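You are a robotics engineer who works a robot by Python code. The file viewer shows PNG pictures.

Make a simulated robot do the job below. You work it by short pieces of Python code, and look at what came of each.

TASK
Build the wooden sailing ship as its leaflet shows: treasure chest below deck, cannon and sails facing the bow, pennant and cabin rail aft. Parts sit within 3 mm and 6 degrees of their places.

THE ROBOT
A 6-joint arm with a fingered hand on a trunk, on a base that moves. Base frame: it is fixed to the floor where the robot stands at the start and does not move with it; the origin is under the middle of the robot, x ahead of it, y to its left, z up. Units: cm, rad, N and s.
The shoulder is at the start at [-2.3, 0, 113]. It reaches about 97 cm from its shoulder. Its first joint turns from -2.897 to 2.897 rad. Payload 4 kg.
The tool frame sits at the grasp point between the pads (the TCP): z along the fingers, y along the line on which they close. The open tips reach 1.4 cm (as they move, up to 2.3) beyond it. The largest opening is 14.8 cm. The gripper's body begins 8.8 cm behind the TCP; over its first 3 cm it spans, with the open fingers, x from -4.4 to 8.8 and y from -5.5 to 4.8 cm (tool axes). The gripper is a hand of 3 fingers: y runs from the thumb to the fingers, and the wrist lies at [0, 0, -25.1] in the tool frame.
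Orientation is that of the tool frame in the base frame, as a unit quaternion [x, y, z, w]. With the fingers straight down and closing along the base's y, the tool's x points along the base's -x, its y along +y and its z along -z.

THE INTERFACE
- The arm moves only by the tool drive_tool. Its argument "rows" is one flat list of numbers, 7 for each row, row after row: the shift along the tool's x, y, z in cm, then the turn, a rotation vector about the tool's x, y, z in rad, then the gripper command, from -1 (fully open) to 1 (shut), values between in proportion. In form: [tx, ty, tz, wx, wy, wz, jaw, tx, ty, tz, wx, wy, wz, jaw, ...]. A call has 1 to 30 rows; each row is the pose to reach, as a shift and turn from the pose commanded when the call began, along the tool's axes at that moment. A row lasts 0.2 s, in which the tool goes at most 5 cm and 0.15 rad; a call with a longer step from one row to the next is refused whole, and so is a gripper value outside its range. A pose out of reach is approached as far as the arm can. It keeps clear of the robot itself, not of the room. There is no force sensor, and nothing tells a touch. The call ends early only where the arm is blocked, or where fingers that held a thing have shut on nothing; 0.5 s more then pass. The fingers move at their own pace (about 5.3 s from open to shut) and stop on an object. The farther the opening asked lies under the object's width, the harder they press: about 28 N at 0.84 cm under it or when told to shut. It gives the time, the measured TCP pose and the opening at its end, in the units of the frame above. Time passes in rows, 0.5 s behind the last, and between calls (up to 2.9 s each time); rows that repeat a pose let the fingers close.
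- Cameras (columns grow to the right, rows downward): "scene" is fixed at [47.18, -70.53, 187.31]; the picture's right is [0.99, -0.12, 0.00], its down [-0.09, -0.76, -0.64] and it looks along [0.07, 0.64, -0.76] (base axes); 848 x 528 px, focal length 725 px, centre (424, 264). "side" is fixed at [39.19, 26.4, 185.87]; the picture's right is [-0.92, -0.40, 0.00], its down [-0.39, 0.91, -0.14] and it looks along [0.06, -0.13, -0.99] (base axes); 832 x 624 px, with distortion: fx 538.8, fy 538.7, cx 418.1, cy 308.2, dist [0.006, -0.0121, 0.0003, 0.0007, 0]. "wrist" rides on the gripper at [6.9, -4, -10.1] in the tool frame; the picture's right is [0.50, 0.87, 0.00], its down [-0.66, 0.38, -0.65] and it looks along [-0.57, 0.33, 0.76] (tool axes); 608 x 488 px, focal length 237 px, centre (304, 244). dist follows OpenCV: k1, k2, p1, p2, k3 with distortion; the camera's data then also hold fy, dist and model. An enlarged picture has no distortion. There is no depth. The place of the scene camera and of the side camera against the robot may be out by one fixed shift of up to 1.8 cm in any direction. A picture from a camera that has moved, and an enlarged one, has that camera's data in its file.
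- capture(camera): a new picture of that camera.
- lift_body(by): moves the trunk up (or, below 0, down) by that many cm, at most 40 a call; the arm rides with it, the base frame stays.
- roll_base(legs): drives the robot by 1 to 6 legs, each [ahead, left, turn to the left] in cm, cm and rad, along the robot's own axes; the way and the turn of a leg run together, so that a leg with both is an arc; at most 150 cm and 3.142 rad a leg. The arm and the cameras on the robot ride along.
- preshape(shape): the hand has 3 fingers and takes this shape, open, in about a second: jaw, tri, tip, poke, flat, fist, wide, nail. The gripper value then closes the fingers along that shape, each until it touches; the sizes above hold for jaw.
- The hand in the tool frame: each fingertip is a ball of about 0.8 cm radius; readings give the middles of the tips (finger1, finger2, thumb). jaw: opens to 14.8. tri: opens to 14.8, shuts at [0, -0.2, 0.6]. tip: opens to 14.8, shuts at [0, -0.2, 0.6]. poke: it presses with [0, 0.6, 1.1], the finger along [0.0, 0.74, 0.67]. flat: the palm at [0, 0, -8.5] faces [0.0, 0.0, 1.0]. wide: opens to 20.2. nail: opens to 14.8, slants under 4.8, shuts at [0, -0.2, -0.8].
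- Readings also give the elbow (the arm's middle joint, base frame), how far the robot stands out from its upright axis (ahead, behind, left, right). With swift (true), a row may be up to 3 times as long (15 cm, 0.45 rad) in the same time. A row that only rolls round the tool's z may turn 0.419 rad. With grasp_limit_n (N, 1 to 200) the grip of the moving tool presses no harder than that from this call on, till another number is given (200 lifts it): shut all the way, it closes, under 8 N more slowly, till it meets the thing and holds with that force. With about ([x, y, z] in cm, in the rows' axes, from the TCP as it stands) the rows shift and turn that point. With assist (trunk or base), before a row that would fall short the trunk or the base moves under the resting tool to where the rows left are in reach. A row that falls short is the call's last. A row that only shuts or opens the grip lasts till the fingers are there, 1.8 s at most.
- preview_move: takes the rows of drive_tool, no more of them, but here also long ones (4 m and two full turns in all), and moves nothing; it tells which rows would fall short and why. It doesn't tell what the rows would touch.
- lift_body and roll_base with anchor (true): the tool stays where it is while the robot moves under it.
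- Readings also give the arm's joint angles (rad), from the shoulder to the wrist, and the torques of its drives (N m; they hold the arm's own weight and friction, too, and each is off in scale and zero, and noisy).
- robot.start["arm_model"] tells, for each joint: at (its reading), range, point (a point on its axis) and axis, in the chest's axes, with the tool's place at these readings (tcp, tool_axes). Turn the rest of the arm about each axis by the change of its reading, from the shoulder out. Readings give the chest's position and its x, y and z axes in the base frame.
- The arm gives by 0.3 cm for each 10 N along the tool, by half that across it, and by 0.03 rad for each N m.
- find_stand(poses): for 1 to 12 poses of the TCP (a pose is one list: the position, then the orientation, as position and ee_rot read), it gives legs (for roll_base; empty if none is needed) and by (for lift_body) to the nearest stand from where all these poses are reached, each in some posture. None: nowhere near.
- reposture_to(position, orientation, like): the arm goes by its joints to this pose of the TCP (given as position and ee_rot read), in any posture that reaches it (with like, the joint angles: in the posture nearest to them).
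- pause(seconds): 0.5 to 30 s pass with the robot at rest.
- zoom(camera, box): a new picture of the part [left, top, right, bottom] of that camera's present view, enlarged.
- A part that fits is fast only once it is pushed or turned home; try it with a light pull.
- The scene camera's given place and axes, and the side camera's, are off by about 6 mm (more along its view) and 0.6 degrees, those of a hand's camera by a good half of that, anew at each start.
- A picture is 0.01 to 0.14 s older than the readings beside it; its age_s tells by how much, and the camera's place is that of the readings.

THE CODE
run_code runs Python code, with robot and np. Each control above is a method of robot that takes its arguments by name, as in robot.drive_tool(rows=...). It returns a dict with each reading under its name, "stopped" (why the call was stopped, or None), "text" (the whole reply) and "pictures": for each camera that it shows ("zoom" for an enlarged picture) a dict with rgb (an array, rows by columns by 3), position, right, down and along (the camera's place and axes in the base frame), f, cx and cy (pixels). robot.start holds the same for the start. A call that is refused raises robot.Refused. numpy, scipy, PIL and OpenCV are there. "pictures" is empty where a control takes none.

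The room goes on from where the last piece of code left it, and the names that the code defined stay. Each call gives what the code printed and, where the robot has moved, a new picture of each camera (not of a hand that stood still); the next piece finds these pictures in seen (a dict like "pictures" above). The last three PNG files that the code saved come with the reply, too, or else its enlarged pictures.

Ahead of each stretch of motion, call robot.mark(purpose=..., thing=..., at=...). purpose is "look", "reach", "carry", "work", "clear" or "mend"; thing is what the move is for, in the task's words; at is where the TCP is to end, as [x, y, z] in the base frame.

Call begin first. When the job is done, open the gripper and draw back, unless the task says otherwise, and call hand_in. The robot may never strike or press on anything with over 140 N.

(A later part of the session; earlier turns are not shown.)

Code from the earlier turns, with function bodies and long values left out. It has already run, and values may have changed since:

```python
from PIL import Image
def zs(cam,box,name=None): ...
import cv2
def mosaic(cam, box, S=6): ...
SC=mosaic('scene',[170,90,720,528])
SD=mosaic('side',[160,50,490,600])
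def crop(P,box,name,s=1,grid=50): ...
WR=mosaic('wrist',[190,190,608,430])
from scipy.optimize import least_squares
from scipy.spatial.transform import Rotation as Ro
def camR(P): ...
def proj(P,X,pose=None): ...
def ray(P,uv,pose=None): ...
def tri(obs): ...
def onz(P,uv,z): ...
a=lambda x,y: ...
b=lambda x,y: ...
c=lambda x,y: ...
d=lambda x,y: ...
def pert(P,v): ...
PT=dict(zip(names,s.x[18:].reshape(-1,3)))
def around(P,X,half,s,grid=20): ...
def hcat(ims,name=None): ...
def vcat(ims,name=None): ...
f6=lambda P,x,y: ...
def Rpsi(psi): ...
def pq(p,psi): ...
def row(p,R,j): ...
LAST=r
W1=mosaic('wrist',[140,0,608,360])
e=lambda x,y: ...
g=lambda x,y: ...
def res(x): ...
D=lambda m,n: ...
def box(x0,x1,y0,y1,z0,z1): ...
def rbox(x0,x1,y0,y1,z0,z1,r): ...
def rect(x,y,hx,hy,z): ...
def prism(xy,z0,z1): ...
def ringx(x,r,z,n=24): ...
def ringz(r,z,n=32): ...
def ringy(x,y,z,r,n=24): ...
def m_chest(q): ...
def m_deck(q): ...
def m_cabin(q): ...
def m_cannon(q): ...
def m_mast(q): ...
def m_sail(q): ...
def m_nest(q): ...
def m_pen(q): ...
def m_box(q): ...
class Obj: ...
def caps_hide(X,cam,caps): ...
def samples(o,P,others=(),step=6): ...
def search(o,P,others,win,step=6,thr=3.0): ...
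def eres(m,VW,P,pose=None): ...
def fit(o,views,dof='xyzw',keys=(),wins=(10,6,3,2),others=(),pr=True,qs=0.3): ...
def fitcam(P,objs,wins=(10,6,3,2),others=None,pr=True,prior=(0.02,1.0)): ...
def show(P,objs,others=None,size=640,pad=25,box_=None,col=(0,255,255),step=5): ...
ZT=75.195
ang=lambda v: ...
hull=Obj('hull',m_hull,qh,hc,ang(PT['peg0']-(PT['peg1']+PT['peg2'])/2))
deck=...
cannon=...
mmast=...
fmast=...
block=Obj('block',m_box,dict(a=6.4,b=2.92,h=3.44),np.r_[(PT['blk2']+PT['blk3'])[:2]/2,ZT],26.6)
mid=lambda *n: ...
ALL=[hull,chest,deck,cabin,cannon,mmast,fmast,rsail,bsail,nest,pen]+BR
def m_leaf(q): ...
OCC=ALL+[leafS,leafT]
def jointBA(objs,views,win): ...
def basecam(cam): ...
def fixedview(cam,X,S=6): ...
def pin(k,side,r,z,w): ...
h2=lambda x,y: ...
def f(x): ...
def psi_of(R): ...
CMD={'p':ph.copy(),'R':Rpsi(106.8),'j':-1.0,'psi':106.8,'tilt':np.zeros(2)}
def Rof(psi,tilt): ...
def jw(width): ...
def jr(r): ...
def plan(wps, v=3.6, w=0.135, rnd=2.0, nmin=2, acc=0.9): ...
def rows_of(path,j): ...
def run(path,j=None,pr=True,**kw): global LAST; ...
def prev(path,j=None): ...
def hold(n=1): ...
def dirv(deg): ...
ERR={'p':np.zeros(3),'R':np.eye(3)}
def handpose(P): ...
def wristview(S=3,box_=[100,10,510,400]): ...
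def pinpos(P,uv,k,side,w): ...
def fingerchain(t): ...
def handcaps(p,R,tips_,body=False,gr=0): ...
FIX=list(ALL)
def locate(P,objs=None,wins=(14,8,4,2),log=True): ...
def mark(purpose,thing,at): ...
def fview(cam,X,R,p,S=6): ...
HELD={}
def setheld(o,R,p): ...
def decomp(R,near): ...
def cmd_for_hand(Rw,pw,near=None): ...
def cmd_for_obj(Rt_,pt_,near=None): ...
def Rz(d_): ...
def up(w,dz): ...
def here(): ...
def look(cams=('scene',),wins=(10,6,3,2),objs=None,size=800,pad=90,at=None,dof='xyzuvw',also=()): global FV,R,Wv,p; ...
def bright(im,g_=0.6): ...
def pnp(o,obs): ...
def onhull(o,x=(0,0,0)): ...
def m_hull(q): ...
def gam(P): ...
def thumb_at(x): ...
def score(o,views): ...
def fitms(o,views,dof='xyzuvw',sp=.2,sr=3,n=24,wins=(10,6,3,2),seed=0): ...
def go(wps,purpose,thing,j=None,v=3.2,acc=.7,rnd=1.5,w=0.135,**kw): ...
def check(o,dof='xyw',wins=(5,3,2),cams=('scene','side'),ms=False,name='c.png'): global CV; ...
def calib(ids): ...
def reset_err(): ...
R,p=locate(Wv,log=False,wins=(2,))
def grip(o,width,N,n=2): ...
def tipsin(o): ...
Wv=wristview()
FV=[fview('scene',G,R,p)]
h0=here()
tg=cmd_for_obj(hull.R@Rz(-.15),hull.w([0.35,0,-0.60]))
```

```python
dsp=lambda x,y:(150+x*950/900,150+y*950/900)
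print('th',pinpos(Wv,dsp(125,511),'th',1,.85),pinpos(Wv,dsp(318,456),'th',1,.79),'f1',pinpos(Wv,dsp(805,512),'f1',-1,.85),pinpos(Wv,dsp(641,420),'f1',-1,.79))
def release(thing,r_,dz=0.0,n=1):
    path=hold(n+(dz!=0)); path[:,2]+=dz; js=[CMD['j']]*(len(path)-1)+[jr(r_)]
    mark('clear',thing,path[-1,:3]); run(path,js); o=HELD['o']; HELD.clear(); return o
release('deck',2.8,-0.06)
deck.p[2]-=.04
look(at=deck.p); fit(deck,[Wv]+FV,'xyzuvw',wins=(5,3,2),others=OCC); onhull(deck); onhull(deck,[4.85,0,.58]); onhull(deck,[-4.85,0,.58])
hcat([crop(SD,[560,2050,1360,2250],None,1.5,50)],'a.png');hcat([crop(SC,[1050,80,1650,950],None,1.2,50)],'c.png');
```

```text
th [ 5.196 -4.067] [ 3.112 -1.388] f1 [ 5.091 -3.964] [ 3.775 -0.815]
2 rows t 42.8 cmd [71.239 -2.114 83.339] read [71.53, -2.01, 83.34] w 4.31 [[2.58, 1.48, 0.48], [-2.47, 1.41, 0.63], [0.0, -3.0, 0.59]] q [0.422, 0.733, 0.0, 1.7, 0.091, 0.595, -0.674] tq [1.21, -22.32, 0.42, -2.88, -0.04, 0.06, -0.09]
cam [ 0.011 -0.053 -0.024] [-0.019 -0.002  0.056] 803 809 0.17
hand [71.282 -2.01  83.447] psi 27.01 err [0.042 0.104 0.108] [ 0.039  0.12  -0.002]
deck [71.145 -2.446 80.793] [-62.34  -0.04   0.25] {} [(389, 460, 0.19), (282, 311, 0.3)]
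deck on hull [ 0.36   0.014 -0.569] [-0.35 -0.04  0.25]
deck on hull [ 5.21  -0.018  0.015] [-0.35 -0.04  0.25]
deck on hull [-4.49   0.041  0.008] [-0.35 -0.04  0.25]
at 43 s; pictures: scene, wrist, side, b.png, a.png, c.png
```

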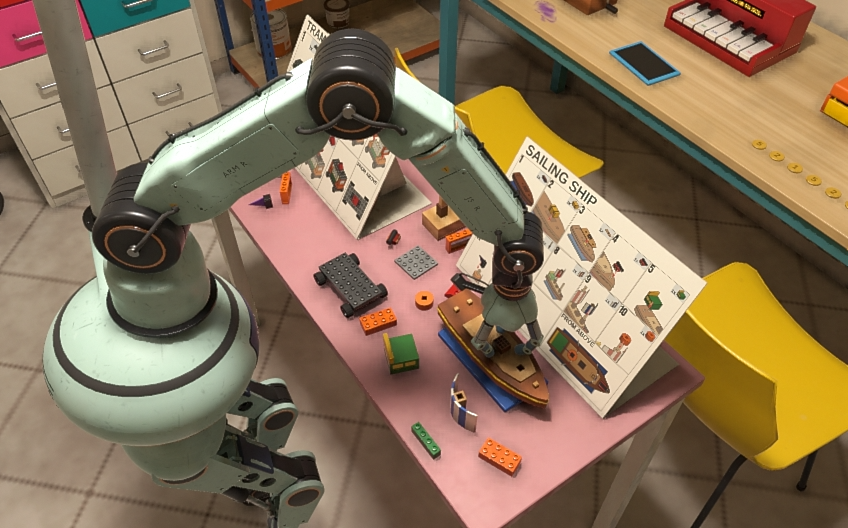

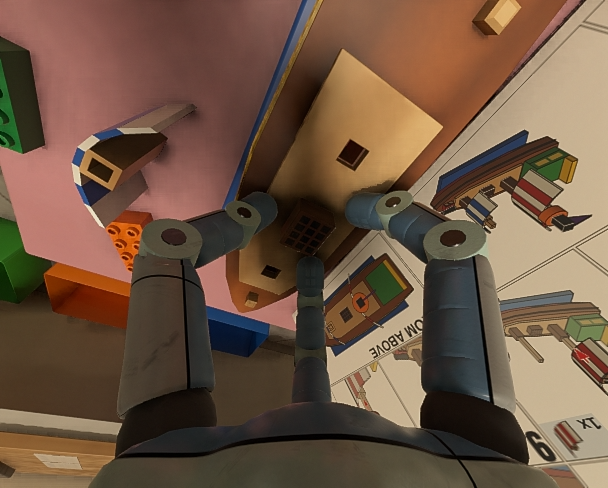

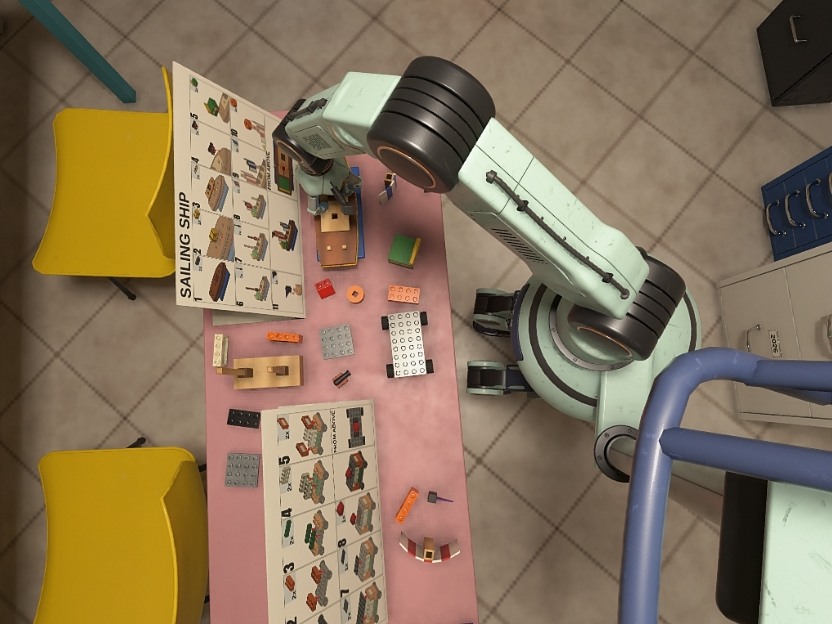

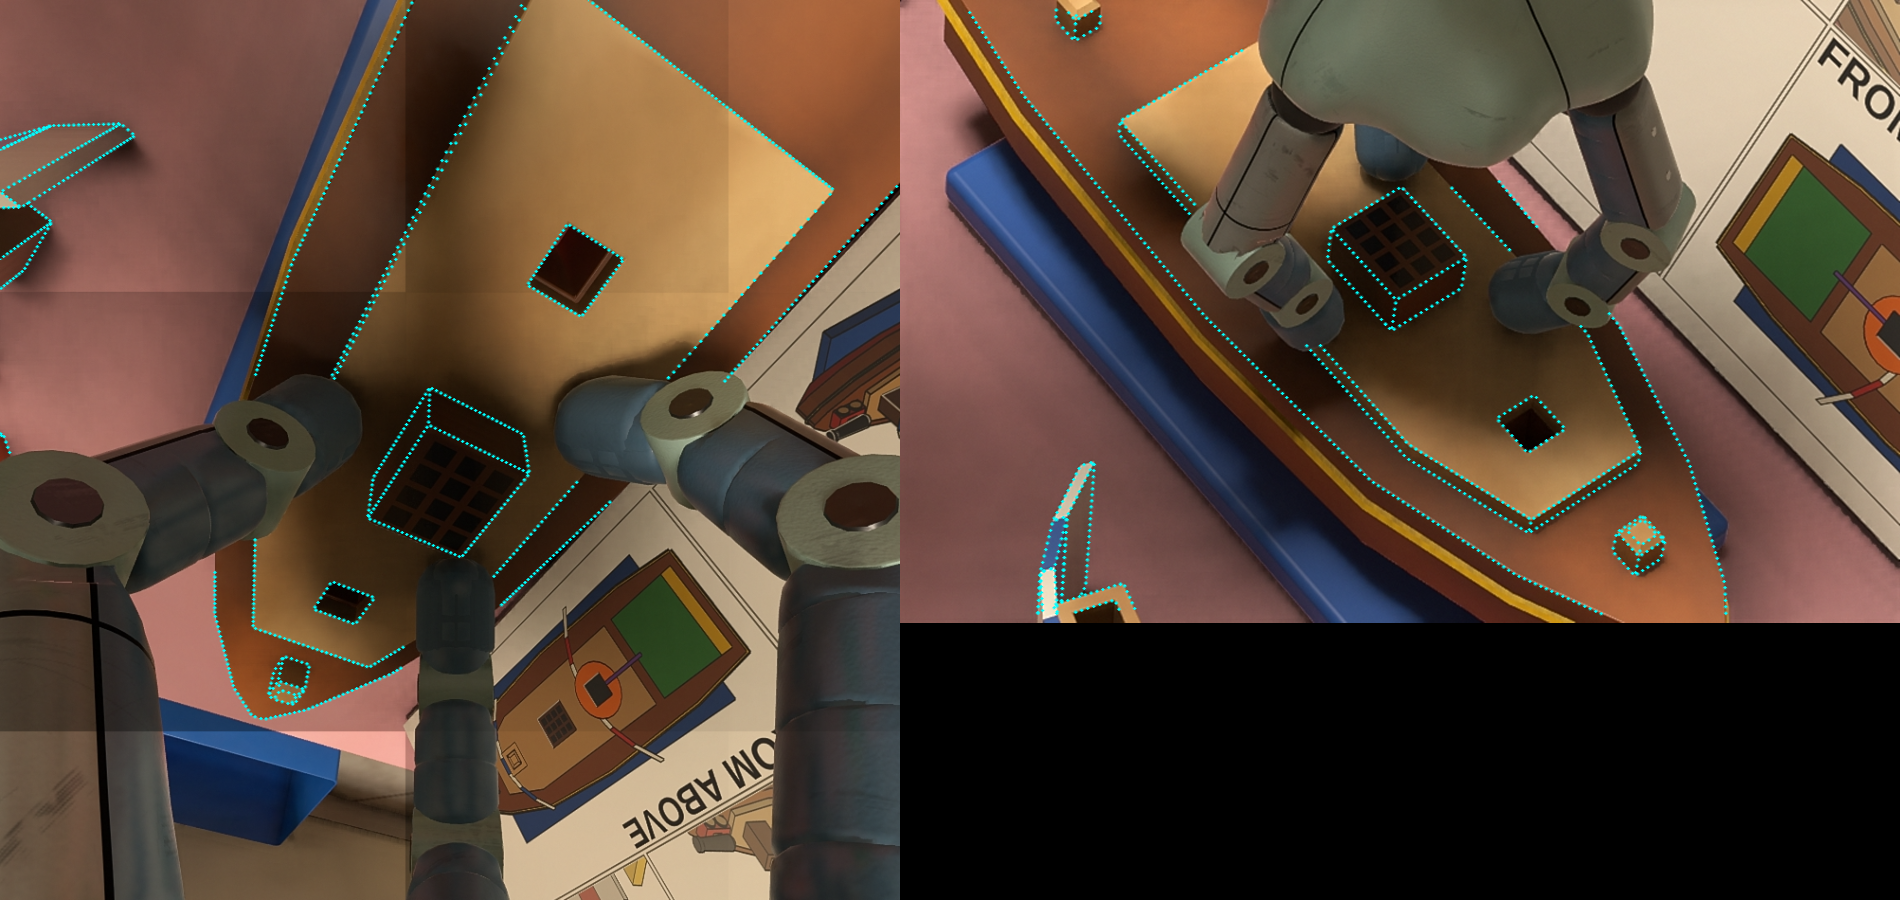

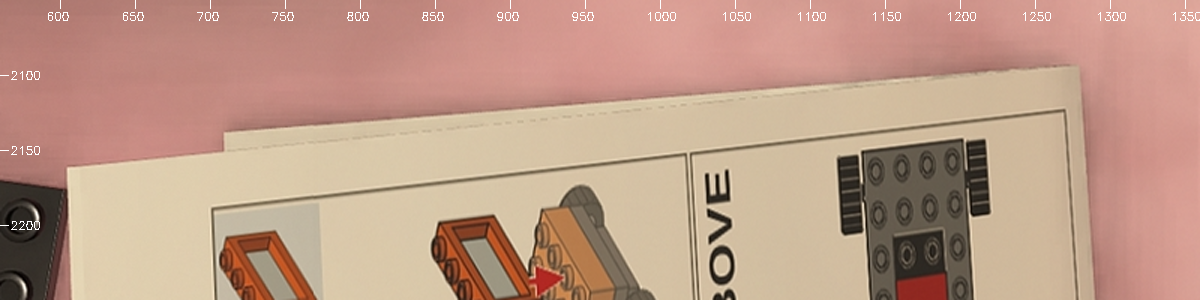

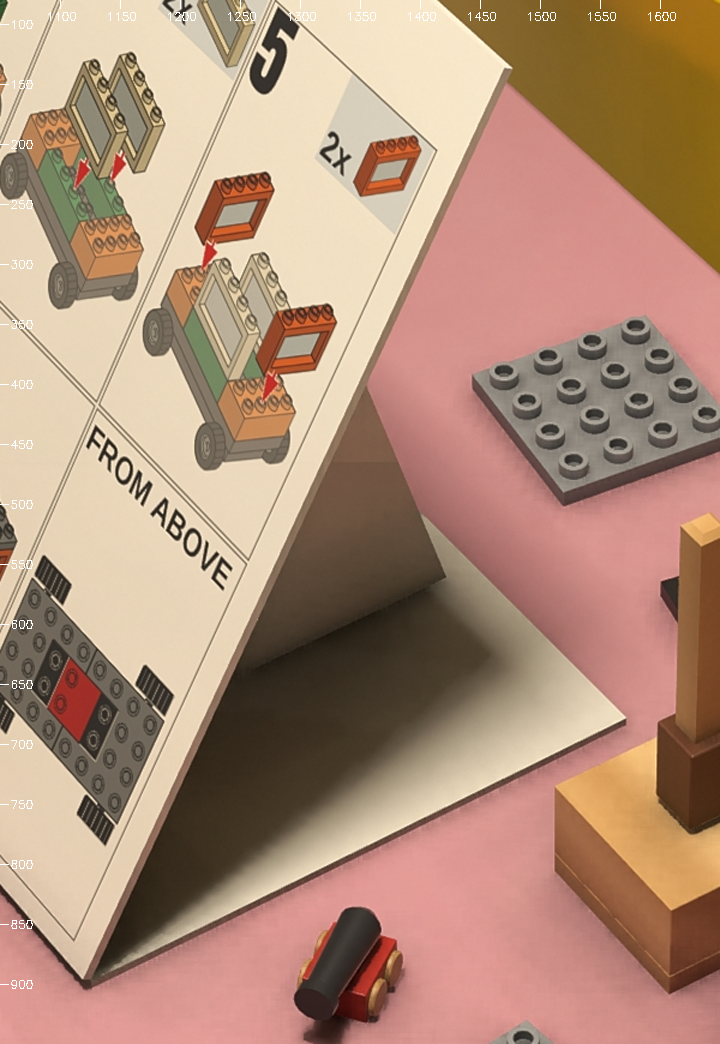

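```python
FIX.append(deck)
def m_leaf(q):
    s_,c_=np.sin(q['a']),np.cos(q['a']); Ln=q['L']; t=q['t']; z0=q['z0']
    return [('s',np.array([[x,y,z+z0] for y in(0,q['W']) for x,z in((0,0),(t*c_,-t*s_),(Ln*s_,Ln*c_),(Ln*s_+t*c_,Ln*c_-t*s_))])),('o',box(0,19,0,q['W'],0,.3))]
A_=tri([(SD,(1279,2094)),(SC,(1120,896))]); B_=tri([(SD,(605,2161)),(SC,(1469,136))]); print(A_,B_)
leafT=Obj('leafT',m_leaf,dict(a=.5236,L=30,t=.4,z0=.4,W=41.7),[A_[0],A_[1],ZT],ang(B_-A_))
A_=tri([(SD,a(117,163)),(SC,c(1497,868)),(WR,(295,652))]); print(A_)
leafS=Obj('leafS',m_leaf,dict(a=.5236,L=29.8,t=.4,z0=.4,W=41.7),[A_[0],A_[1],ZT],28.2)
chs=Obj('chs',lambda q:[('o',box(-6.4,6.4,-3.2,3.2,0.5,3.5)),('o',box(-6.3,6.3,-4.7,4.7,0,2.8))],{},np.r_[(PT['ch2']+PT['ch3'])[:2]/2+[-.0,.15],ZT],ang(PT['ch1']-PT['ch3']))
w1_=tri([(SD,b(557,174)),(SC,d(1436,632))]);w2_=tri([(SD,b(411,163)),(SC,d(1562,586))])
b_w2=Obj('b_w2',m_box,dict(a=3.176,b=.771,h=3.81),np.r_[(w1_+w2_)[:2]/2,ZT],ang(w2_-w1_))
OCC=ALL+[leafS,leafT,chs,b_w2]
occ0=[leafS,leafT,chs,b_w2,hull,block,mmast,fmast]
fit(b_w2,[SD,SC,W1],'xyw',others=occ0)
fit(leafT,[SD,SC],'xyw',['a','L','t','z0'],others=occ0); fit(leafS,[SD,SC,W1,WR],'xyw',['a','L','t','z0','W'],others=occ0)
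ALL+=[b_w2]; FIX+=[b_w2]
print('cannon in leafT',leafT.loc(cannon.p),'masts',leafT.loc(fmast.p),leafT.loc(mmast.p),leafS.loc(fmast.p),leafS.loc(mmast.p))
def handspheres(r):
    S=[]
    for k,(a_,nm) in enumerate(((30,'f1'),(150,'f2'),(270,'th'))):
        u=dirv(a_); v=dirv(a_+90); ez=np.array([0,0,1.]); rs=[.8,2.26,3,8.2]
        if nm=='th': j2=(np.interp(r,rs,[4.3,5.2,5.76,6.63]),-4.15); j3=(np.interp(r,rs,[1.7,3.11,3.91,7.8]),-1.4)
        else: j2=(np.interp(r,rs,[4.2,5.09,5.53,6.63]),-4.05); j3=(np.interp(r,rs,[2.3,3.78,4.48,7.8]),np.interp(r,rs,[-.8,-.82,-.92,-1.58]))
        ch=[u*r+.6*ez,u*j3[0]+ez*j3[1],u*j2[0]+ez*j2[1],u*3.7-8.8*ez]; rr=[.82,.85,.92,1.0]
        for i in range(3):
            for s_ in np.linspace(0,1,6): S.append((ch[i]*(1-s_)+ch[i+1]*s_,rr[i]*(1-s_)+rr[i+1]*s_,nm+str(i)))
        for j_ in (1,2):
            for sg in(-1,1): S.append((ch[j_]+sg*.3*v,.85,nm+'j'))
    for z in (-10.3,-11.5,-12.6):
        for a_ in range(0,360,15): S.append((dirv(a_)*3.7+[0,0,z],1.6,'body'))
    for z,rr in((-15,3.8),(-18,4),(-21,5),(-25,7)): S.append((np.array([0,0,z]),rr,'wrist'))
    S.append((np.array([7.9,-4.8,-11.2]),1.9,'cam')); S.append((np.array([5.8,-3.4,-12]),1.5,'cam'))
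    return np.array([s_[0] for s_ in S]),np.array([s_[1] for s_ in S]),[s_[2] for s_ in S]
def sdist(o,X):
    x=o.loc(X); out=[]
    for pl in o.planes:
        d_=x@pl[:,:3].T+pl[:,3]
        out.append(np.where(d_.max(1)>0,np.linalg.norm(np.maximum(d_,0),axis=1),d_.max(1)) if len(pl)==6 else d_.max(1))
    return np.min(out,0)
def clear(Rw,pw,r,skip=(),n=5,pr=True):
    Cs,rs,nm=handspheres(r); X=Cs@Rw.T+pw; out=[]
    for o in OCC:
        if o in skip: continue
        d_=sdist(o,X)-rs; i=d_.argmin(); out.append((round(float(d_[i]),2),o.name,nm[i]))
    d_=X[:,2]-rs-ZT; out.append((round(float(d_.min()),2),'table',nm[d_.argmin()])); out.sort()
    if pr: print(out[:n])
    return out
Cs,rs,nm=handspheres(2.8); Cv=fixedview('scene',p+[0,0,12],3.2); im=Cv['rgb'].copy(); im=cv2.resize(im,None,fx=2,fy=2)
for X,r_ in zip(Cs@R.T+p,rs):
    u=proj(Cv,X)*2; cv2.circle(im,(int(u[0]),int(u[1])),int(2*r_*Cv['f']/np.linalg.norm(X-Cv['pose'][1])),(0,255,255),1)
Image.fromarray(im).save('a.png'); hcat([show(SC,[leafS,leafT],occ0,1000),show(SD,[leafS,leafT],occ0,1000)],'b.png');
```

```text
[47.444 32.043 75.65 ] [ 60.75   39.094 101.694]
[ 86.72  -14.488  75.712]
b_w2 [68.752 27.88  75.195] [19.02  0.    0.  ] {} [(125, 126, 0.36), (112, 117, 0.16), (104, 109, 0.17)]
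leafT [47.428 31.985 75.195] [28.01  0.    0.  ] {'a': 0.523, 'L': 30.022, 't': 0.299, 'z0': 0.512} [(317, 339, 0.24), (260, 304, 0.1)]
leafS [ 86.692 -14.497  75.195] [28.11  0.    0.  ] {'a': 0.523, 'L': 30.128, 't': -0.002, 'z0': 0.519, 'W': 42.012} [(320, 480, 0.15), (480, 480, 0.09), (143, 144, 0.05), (85, 85, 0.18)]
cannon in leafT [ 6.482 -4.209  0.   ] masts [16.896 -6.85   3.578] [23.895 -6.974  3.591] [ 4.155 52.619  3.578] [11.154 52.483  3.591]
at 43 s; pictures: a.png, b.png
```

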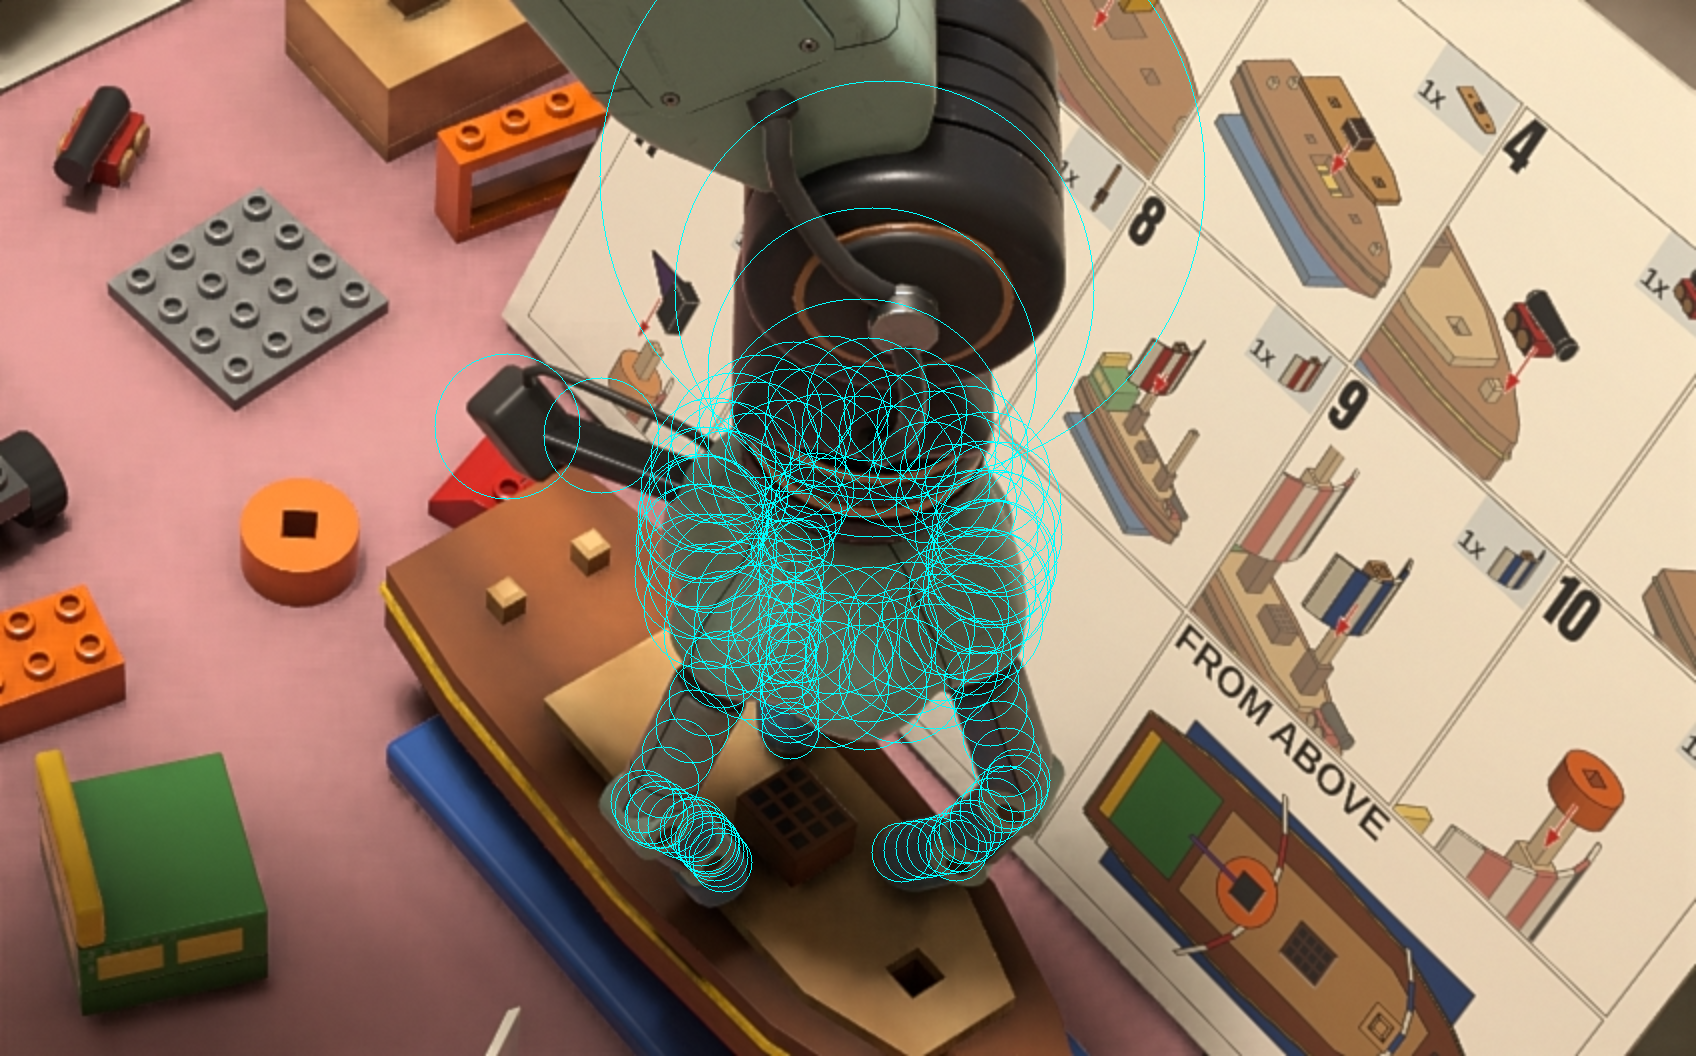

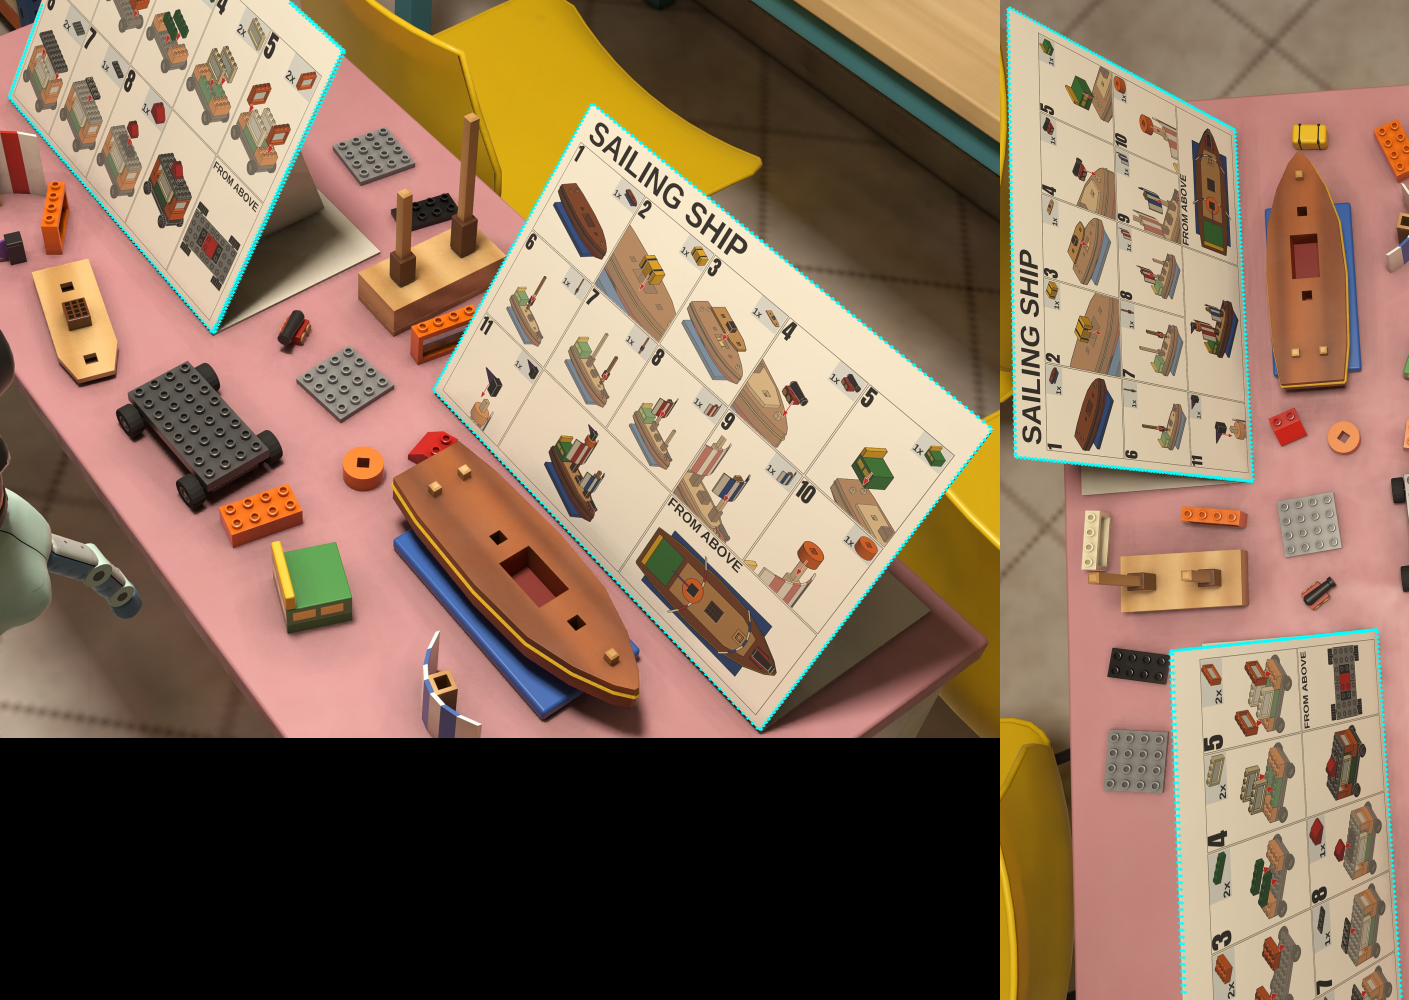

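```python
leafS.q['t']=.3; leafS.build(); leafT.q['W']=42; leafT.build()
_hs=handspheres
def handspheres(r):
    Cs,rs,nm=_hs(r); rs=rs.copy()
    for i,n_ in enumerate(nm):
        if n_=='body': rs[i]=1.2
    return Cs,rs,nm
def frame_from_tips(f1,f2,th):
    c_=(f1+f2+th)/3; x=(f1-f2)/np.linalg.norm(f1-f2); y=c_-th; y-=x*(x@y); y/=np.linalg.norm(y); z=np.cross(x,y)
    return np.array([x,y,z]).T,c_-0.6*z
from scipy.optimize import brentq
def cannon_grasp(el,zf=.9):
    # single tip on the barrel (starboard, -y), two tips on the port corners of the carriage
    s_=np.array([0,-1.39*np.cos(np.radians(el)),1.834+1.39*np.sin(np.radians(el))])
    fa=lambda a_:np.array([1.2+.8*np.cos(a_),.97+.8*np.sin(a_),zf])
    a_=brentq(lambda a_:np.linalg.norm(fa(a_)-s_)-2*fa(a_)[0],0,1.5); F=fa(a_); Bk=F*[-1,1,1]
    return s_,F,Bk,np.degrees(a_),2*F[0]/np.sqrt(3)
for el in (2,8,14,20,28):
    s_,F,Bk,a_,r_=cannon_grasp(el)
    for roles in ((Bk,F,s_),(s_,Bk,F)):
        Rg,pg=frame_from_tips(*[cannon.w(t) for t in roles]); ps,tl=decomp(Rg,0)
        print(el,'r',round(r_,2),'ang',round(a_),'psi',round(ps),'tilt',np.round(np.degrees(np.linalg.norm(tl)),1),end=' '); clear(Rg,pg,2.6,[cannon],4)
for tl in (0,4,7,10):
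    for ps in (152,32,-88):
        Rg=Ro.from_rotvec(np.radians(tl)*dirv(28)).as_matrix()@Rpsi(ps); pg=cannon.w([0,-.37,1.05])-.6*Rg[:,2]; print(tl,ps,end=' '); clear(Rg,pg,2.6,[cannon],4)
```

```text
2 r 2.05 ang 44 psi -28 tilt 18.6 [(-0.01, 'table', 'f10'), (0.45, 'b_gp', 'f2j'), (0.7, 'block', 'f11'), (0.72, 'leafT', 'thj')]
2 r 2.05 ang 44 psi 92 tilt 18.6 [(-0.01, 'table', 'f20'), (0.7, 'block', 'f21'), (0.87, 'leafT', 'f1j'), (0.99, 'b_gp', 'th0')]
8 r 2.07 ang 43 psi -28 tilt 21.3 [(-0.02, 'table', 'f10'), (0.37, 'b_gp', 'f2j'), (0.57, 'block', 'f1j'), (0.96, 'leafT', 'thj')]
8 r 2.07 ang 43 psi 92 tilt 21.3 [(-0.02, 'table', 'f20'), (0.57, 'block', 'f2j'), (0.95, 'b_gp', 'th0'), (1.1, 'leafT', 'f1j')]
14 r 2.08 ang 41 psi -28 tilt 24.0 [(-0.03, 'table', 'f10'), (0.29, 'b_gp', 'f2j'), (0.39, 'block', 'f1j'), (1.22, 'leafT', 'thj')]
14 r 2.08 ang 41 psi 92 tilt 24.0 [(-0.03, 'table', 'f20'), (0.39, 'block', 'f2j'), (0.9, 'b_gp', 'th0'), (1.35, 'leafT', 'f1j')]
20 r 2.09 ang 41 psi -28 tilt 26.7 [(-0.04, 'table', 'f10'), (0.2, 'b_gp', 'f2j'), (0.21, 'block', 'f1j'), (1.44, 'fmast', 'body')]
20 r 2.09 ang 41 psi 92 tilt 26.7 [(-0.04, 'table', 'f20'), (0.21, 'block', 'f2j'), (0.85, 'b_gp', 'th0'), (1.44, 'fmast', 'body')]
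28 r 2.09 ang 40 psi -28 tilt 30.3 [(-0.05, 'table', 'f10'), (-0.01, 'block', 'f1j'), (0.09, 'b_gp', 'f2j'), (1.19, 'fmast', 'body')]
28 r 2.09 ang 40 psi 92 tilt 30.3 [(-0.05, 'table', 'f20'), (-0.01, 'block', 'f2j'), (0.75, 'b_gp', 'thj'), (1.19, 'fmast', 'body')]
0 152 [(-0.93, 'leafT', 'body'), (0.23, 'table', 'f10'), (1.94, 'b_gp', 'th0'), (3.9, 'chs', 'f11')]
0 32 [(-0.93, 'leafT', 'body'), (0.23, 'table', 'f10'), (1.47, 'b_gp', 'f2j'), (3.97, 'chs', 'th1')]
0 -88 [(-0.93, 'leafT', 'body'), (0.23, 'table', 'f10'), (1.36, 'fmast', 'cam'), (1.47, 'b_gp', 'f1j')]
4 152 [(-0.16, 'leafT', 'body'), (0.08, 'table', 'th0'), (1.83, 'b_gp', 'th0'), (3.87, 'block', 'thj')]
4 32 [(-0.16, 'leafT', 'body'), (0.08, 'table', 'f20'), (1.21, 'b_gp', 'f2j'), (3.92, 'block', 'f2j')]
4 -88 [(-0.16, 'leafT', 'body'), (0.08, 'table', 'f10'), (0.54, 'fmast', 'cam'), (1.21, 'b_gp', 'f1j')]
7 152 [(-0.03, 'table', 'th0'), (0.43, 'leafT', 'body'), (1.73, 'b_gp', 'th0'), (3.77, 'block', 'thj')]
7 32 [(-0.03, 'table', 'f20'), (0.43, 'leafT', 'body'), (1.03, 'b_gp', 'f2j'), (3.83, 'block', 'f2j')]
7 -88 [(-0.08, 'fmast', 'cam'), (-0.03, 'table', 'f10'), (0.43, 'leafT', 'body'), (1.03, 'b_gp', 'f1j')]
10 152 [(-0.14, 'table', 'th0'), (1.02, 'leafT', 'body'), (1.6, 'b_gp', 'thj'), (3.67, 'block', 'thj')]
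10 32 [(-0.14, 'table', 'f20'), (0.85, 'b_gp', 'f2j'), (1.02, 'leafT', 'body'), (3.74, 'block', 'f2j')]
10 -88 [(-0.7, 'fmast', 'cam'), (-0.14, 'table', 'f10'), (0.85, 'b_gp', 'f1j'), (1.02, 'leafT', 'body')]
at 43 s; pictures: none, as the robot has not moved
```

```python
AM=robot.start['arm_model']
def fk(q):
    Rm=np.array(AM['tool_axes']).T; pm=np.array(AM['tcp'])
    for i in (6,5,4,3,1,0):
        Ri=Ro.from_rotvec(np.array(AM['axis'][i])*(q[i]-AM['at'][i])).as_matrix(); c_=np.array(AM['point'][i]); pm=Ri@(pm-c_)+c_; Rm=Ri@Rm
    Rc=np.array(LAST['chest axes']).T; return Rc@Rm,Rc@pm+LAST['chest position']
def ik(Rw,pw,q0):
    def f(x):
        Rm,pm=fk(np.r_[x[:2],0,x[2:]]); return np.r_[(pm-pw)/30,Ro.from_matrix(Rm@Rw.T).as_rotvec()]
    x=least_squares(f,np.delete(q0,2)).x; return np.r_[x[:2],0,x[2:]]
def audit(path,r,skip=(),every=1,q=None,held=None):
    q=np.array(LAST['joint angles']) if q is None else q
    for i,w_ in enumerate(path):
        Rw=Rof(w_[3],w_[4:]); q=ik(Rw,w_[:3]+[.2,.15,-.1],q)
        if i%every==0 or i==len(path)-1:
            ex=''
            if held is not None:
                X=(held.V[::max(1,len(held.V)//150)]@HELD['R'].T+HELD['p'])@Rw.T+w_[:3]+ERR['p']; ex=min((round(float(sdist(o,X).min()),2),o.name) for o in OCC if o is not held)
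            print(i,np.round(w_[:4],1),np.round(q[[0,1,3,4,5,6]],2),clear(Rw,w_[:3]+ERR['p'],r,skip,pr=False)[:2],ex)
    return q
print(fk(LAST['joint angles'])[1],LAST['position'])
s_,F,Bk,a_,r_=cannon_grasp(9,.95)
for roles in ((Bk,F,s_),(s_,Bk,F)):
    Rl,pl=frame_from_tips(*roles)
    qa=ik(cannon.R@Rl,cannon.w(pl),np.array([-.2,.6,0,2,-.5,.5,0 if roles[0] is s_ else 1.5])); qb=ik(hull.R@Rl,hull.w(pl+[9.2,0,.5]),np.array([.5,.9,0,1.2,.3,.8,-2.8 if roles[0] is s_ else -1]))
    print(qa,qb); clear(hull.R@Rl,hull.w(pl+[9.2,0,.5]),2.6,[cannon])
```

```text
[71.367 -1.943 83.214] [71.53, -2.01, 83.34]
[-0.155  0.847  0.     1.772  0.448  0.668  0.546] [ 0.455  1.043  0.     1.046 -0.172  1.235 -0.573]
[(-0.09, 'deck', 'f10'), (0.54, 'hull', 'f10'), (4.37, 'chest', 'f1j'), (6.7, 'table', 'f10'), (7.11, 'leafS', 'body')]
[-0.155  0.847  0.     1.771  0.448  0.668 -1.548] [ 0.454  1.043  0.     1.045 -0.172  1.236 -2.667]
[(-0.09, 'deck', 'f20'), (0.54, 'hull', 'f20'), (4.37, 'chest', 'f2j'), (6.7, 'table', 'f20'), (7.11, 'leafS', 'body')]
at 43 s; pictures: none, as the robot has not moved
```

```python
reset_err()
Rl,pl=frame_from_tips(s_,Bk,F); Rg,pg=cannon.R@Rl,cannon.w(pl)
tg=cmd_for_hand(Rg,pg,92); h0=here(); nn=dirv(28); tt=dirv(118)
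wps=[up(h0,3),(h0[0]+[-5,3,4.5],h0[1]+10,h0[2]),(tg[0]-3.5*nn-3*tt+[0,0,6.5],tg[1]-3,tg[2]*.95),(tg[0]-.3*nn-.2*tt+[0,0,2.3],tg[1],tg[2])]
path=plan(wps,v=3.2,acc=.6,rnd=1.5); audit(path,2.6);
```

```text
0 [71.2 -2.1 83.6 27. ] [ 0.42  0.73  1.7   0.09  0.6  -0.67] [(0.25, 'deck', 'f10'), (0.88, 'hull', 'f10')] 
1 [71.2 -2.1 84.4 27.1] [ 0.42  0.71  1.7   0.09  0.61 -0.67] [(0.41, 'deck', 'f10'), (1.7, 'hull', 'f10')] 
2 [70.9 -1.9 85.6 27.7] [ 0.42  0.68  1.72  0.09  0.63 -0.68] [(1.12, 'deck', 'f20'), (2.88, 'hull', 'f10')] 
3 [69.9 -1.3 86.7 29.8] [ 0.41  0.64  1.77  0.08  0.62 -0.7 ] [(1.97, 'deck', 'f20'), (3.92, 'hull', 'f10')] 
4 [67.8 -0.  87.3 33.9] [ 0.39  0.59  1.85  0.08  0.59 -0.76] [(2.66, 'deck', 'f20'), (4.61, 'hull', 'f10')] 
5 [65.8  2.  87.6 39.1] [ 0.36  0.55  1.92  0.09  0.57 -0.82] [(3.83, 'deck', 'f20'), (3.98, 'hull', 'f10')] 
6 [64.5  4.5 87.2 44.4] [ 0.31  0.55  1.94  0.11  0.58 -0.88] [(3.55, 'hull', 'f10'), (3.77, 'deck', 'f20')] 
7 [63.3  7.2 86.8 49.7] [ 0.26  0.55  1.96  0.13  0.59 -0.95] [(2.82, 'hull', 'f20'), (3.24, 'deck', 'f20')] 
8 [62.   9.8 86.3 55.1] [ 0.22  0.55  1.97  0.16  0.6  -1.02] [(2.91, 'hull', 'f20'), (3.97, 'deck', 'f2j')] 
9 [60.8 12.4 85.9 60.4] [ 0.17  0.56  1.98  0.19  0.62 -1.09] [(2.83, 'hull', 'f20'), (6.29, 'deck', 'th1')] 
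10 [59.5 15.  85.5 65.7] [ 0.12  0.57  1.98  0.22  0.63 -1.16] [(3.65, 'hull', 'f2j'), (6.72, 'nest', 'f20')] 
11 [58.3 17.7 85.  71.1] [ 0.07  0.59  1.98  0.26  0.64 -1.24] [(5.13, 'hull', 'th1'), (6.24, 'nest', 'f20')] 
12 [57.  20.3 84.6 76.4] [ 0.02  0.6   1.97  0.3   0.65 -1.32] [(5.78, 'nest', 'f20'), (6.21, 'chs', 'th0')] 
13 [55.8 22.9 84.1 81.7] [-0.03  0.62  1.96  0.34  0.67 -1.4 ] [(5.57, 'nest', 'th0'), (6.02, 'chs', 'th0')] 
14 [54.6 25.5 83.6 86.8] [-0.08  0.64  1.95  0.39  0.68 -1.48] [(5.02, 'cannon', 'th0'), (5.75, 'leafT', 'f1j')] 
15 [54.5 27.5 82.5 89.6] [-0.11  0.69  1.91  0.41  0.69 -1.51] [(3.56, 'cannon', 'th0'), (3.77, 'leafT', 'f1j')] 
16 [54.9 28.8 81.1 90.8] [-0.13  0.73  1.86  0.42  0.69 -1.52] [(2.25, 'cannon', 'th0'), (2.34, 'leafT', 'f1j')] 
17 [55.3 29.8 80.1 91.5] [-0.14  0.77  1.83  0.43  0.69 -1.53] [(1.37, 'cannon', 'f20'), (1.62, 'leafT', 'f1j')] 
18 [55.5 30.3 79.5 92. ] [-0.15  0.79  1.8   0.43  0.69 -1.53] [(0.9, 'cannon', 'th0'), (1.35, 'leafT', 'f1j')] 
19 [55.6 30.5 79.3 92.1] [-0.15  0.8   1.8   0.43  0.69 -1.53] [(0.76, 'cannon', 'th0'), (1.17, 'leafT', 'f1j')]
at 43 s; pictures: none, as the robot has not moved
```

```python
FIX+=[leafS,leafT]
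go(wps,'reach','cannon',jr(2.58),v=3.2,acc=.6,rnd=1.5)
look(at=cannon.p+[0,0,2]); tipsin(cannon); clear(R,p,2.6); check(deck,'xyzw')
```

```text
20 rows t 47.1 cmd [55.564 30.527 79.328] read [55.86, 30.56, 79.19] w 3.54 [[2.22, 1.31, 0.63], [-2.21, 1.34, 0.58], [-0.04, -2.52, 0.62]] q [-0.152, 0.798, 0.0, 1.798, 0.433, 0.689, -1.531] tq [-0.05, -24.22, 0.59, -2.31, 0.1, 0.26, -0.09]
cam [-0.167  0.053 -0.234] [-0.042 -0.013 -0.022] 552 595 0.26
hand [55.609 30.577 79.329] psi 90.2 err [0.045 0.05  0.001] [-0.167  0.053 -0.234]
tips in cannon [[0.39, -1.86, 4.46], [-1.83, 1.74, 3.14], [2.59, 1.75, 3.1]]
[(0.74, 'cannon', 'th0'), (1.19, 'leafT', 'f1j'), (2.15, 'block', 'f21'), (2.28, 'table', 'f20'), (2.33, 'b_gp', 'th0')]
deck [71.074 -2.483 80.822] [-63.14  -0.04   0.25] {} [(74, 436, 0.59), (40, 383, 0.68)]
deck on hull [ 0.359 -0.065 -0.54 ] [-1.14 -0.04  0.25]
at 47 s; pictures: scene, wrist, side, b.png, c.png
```

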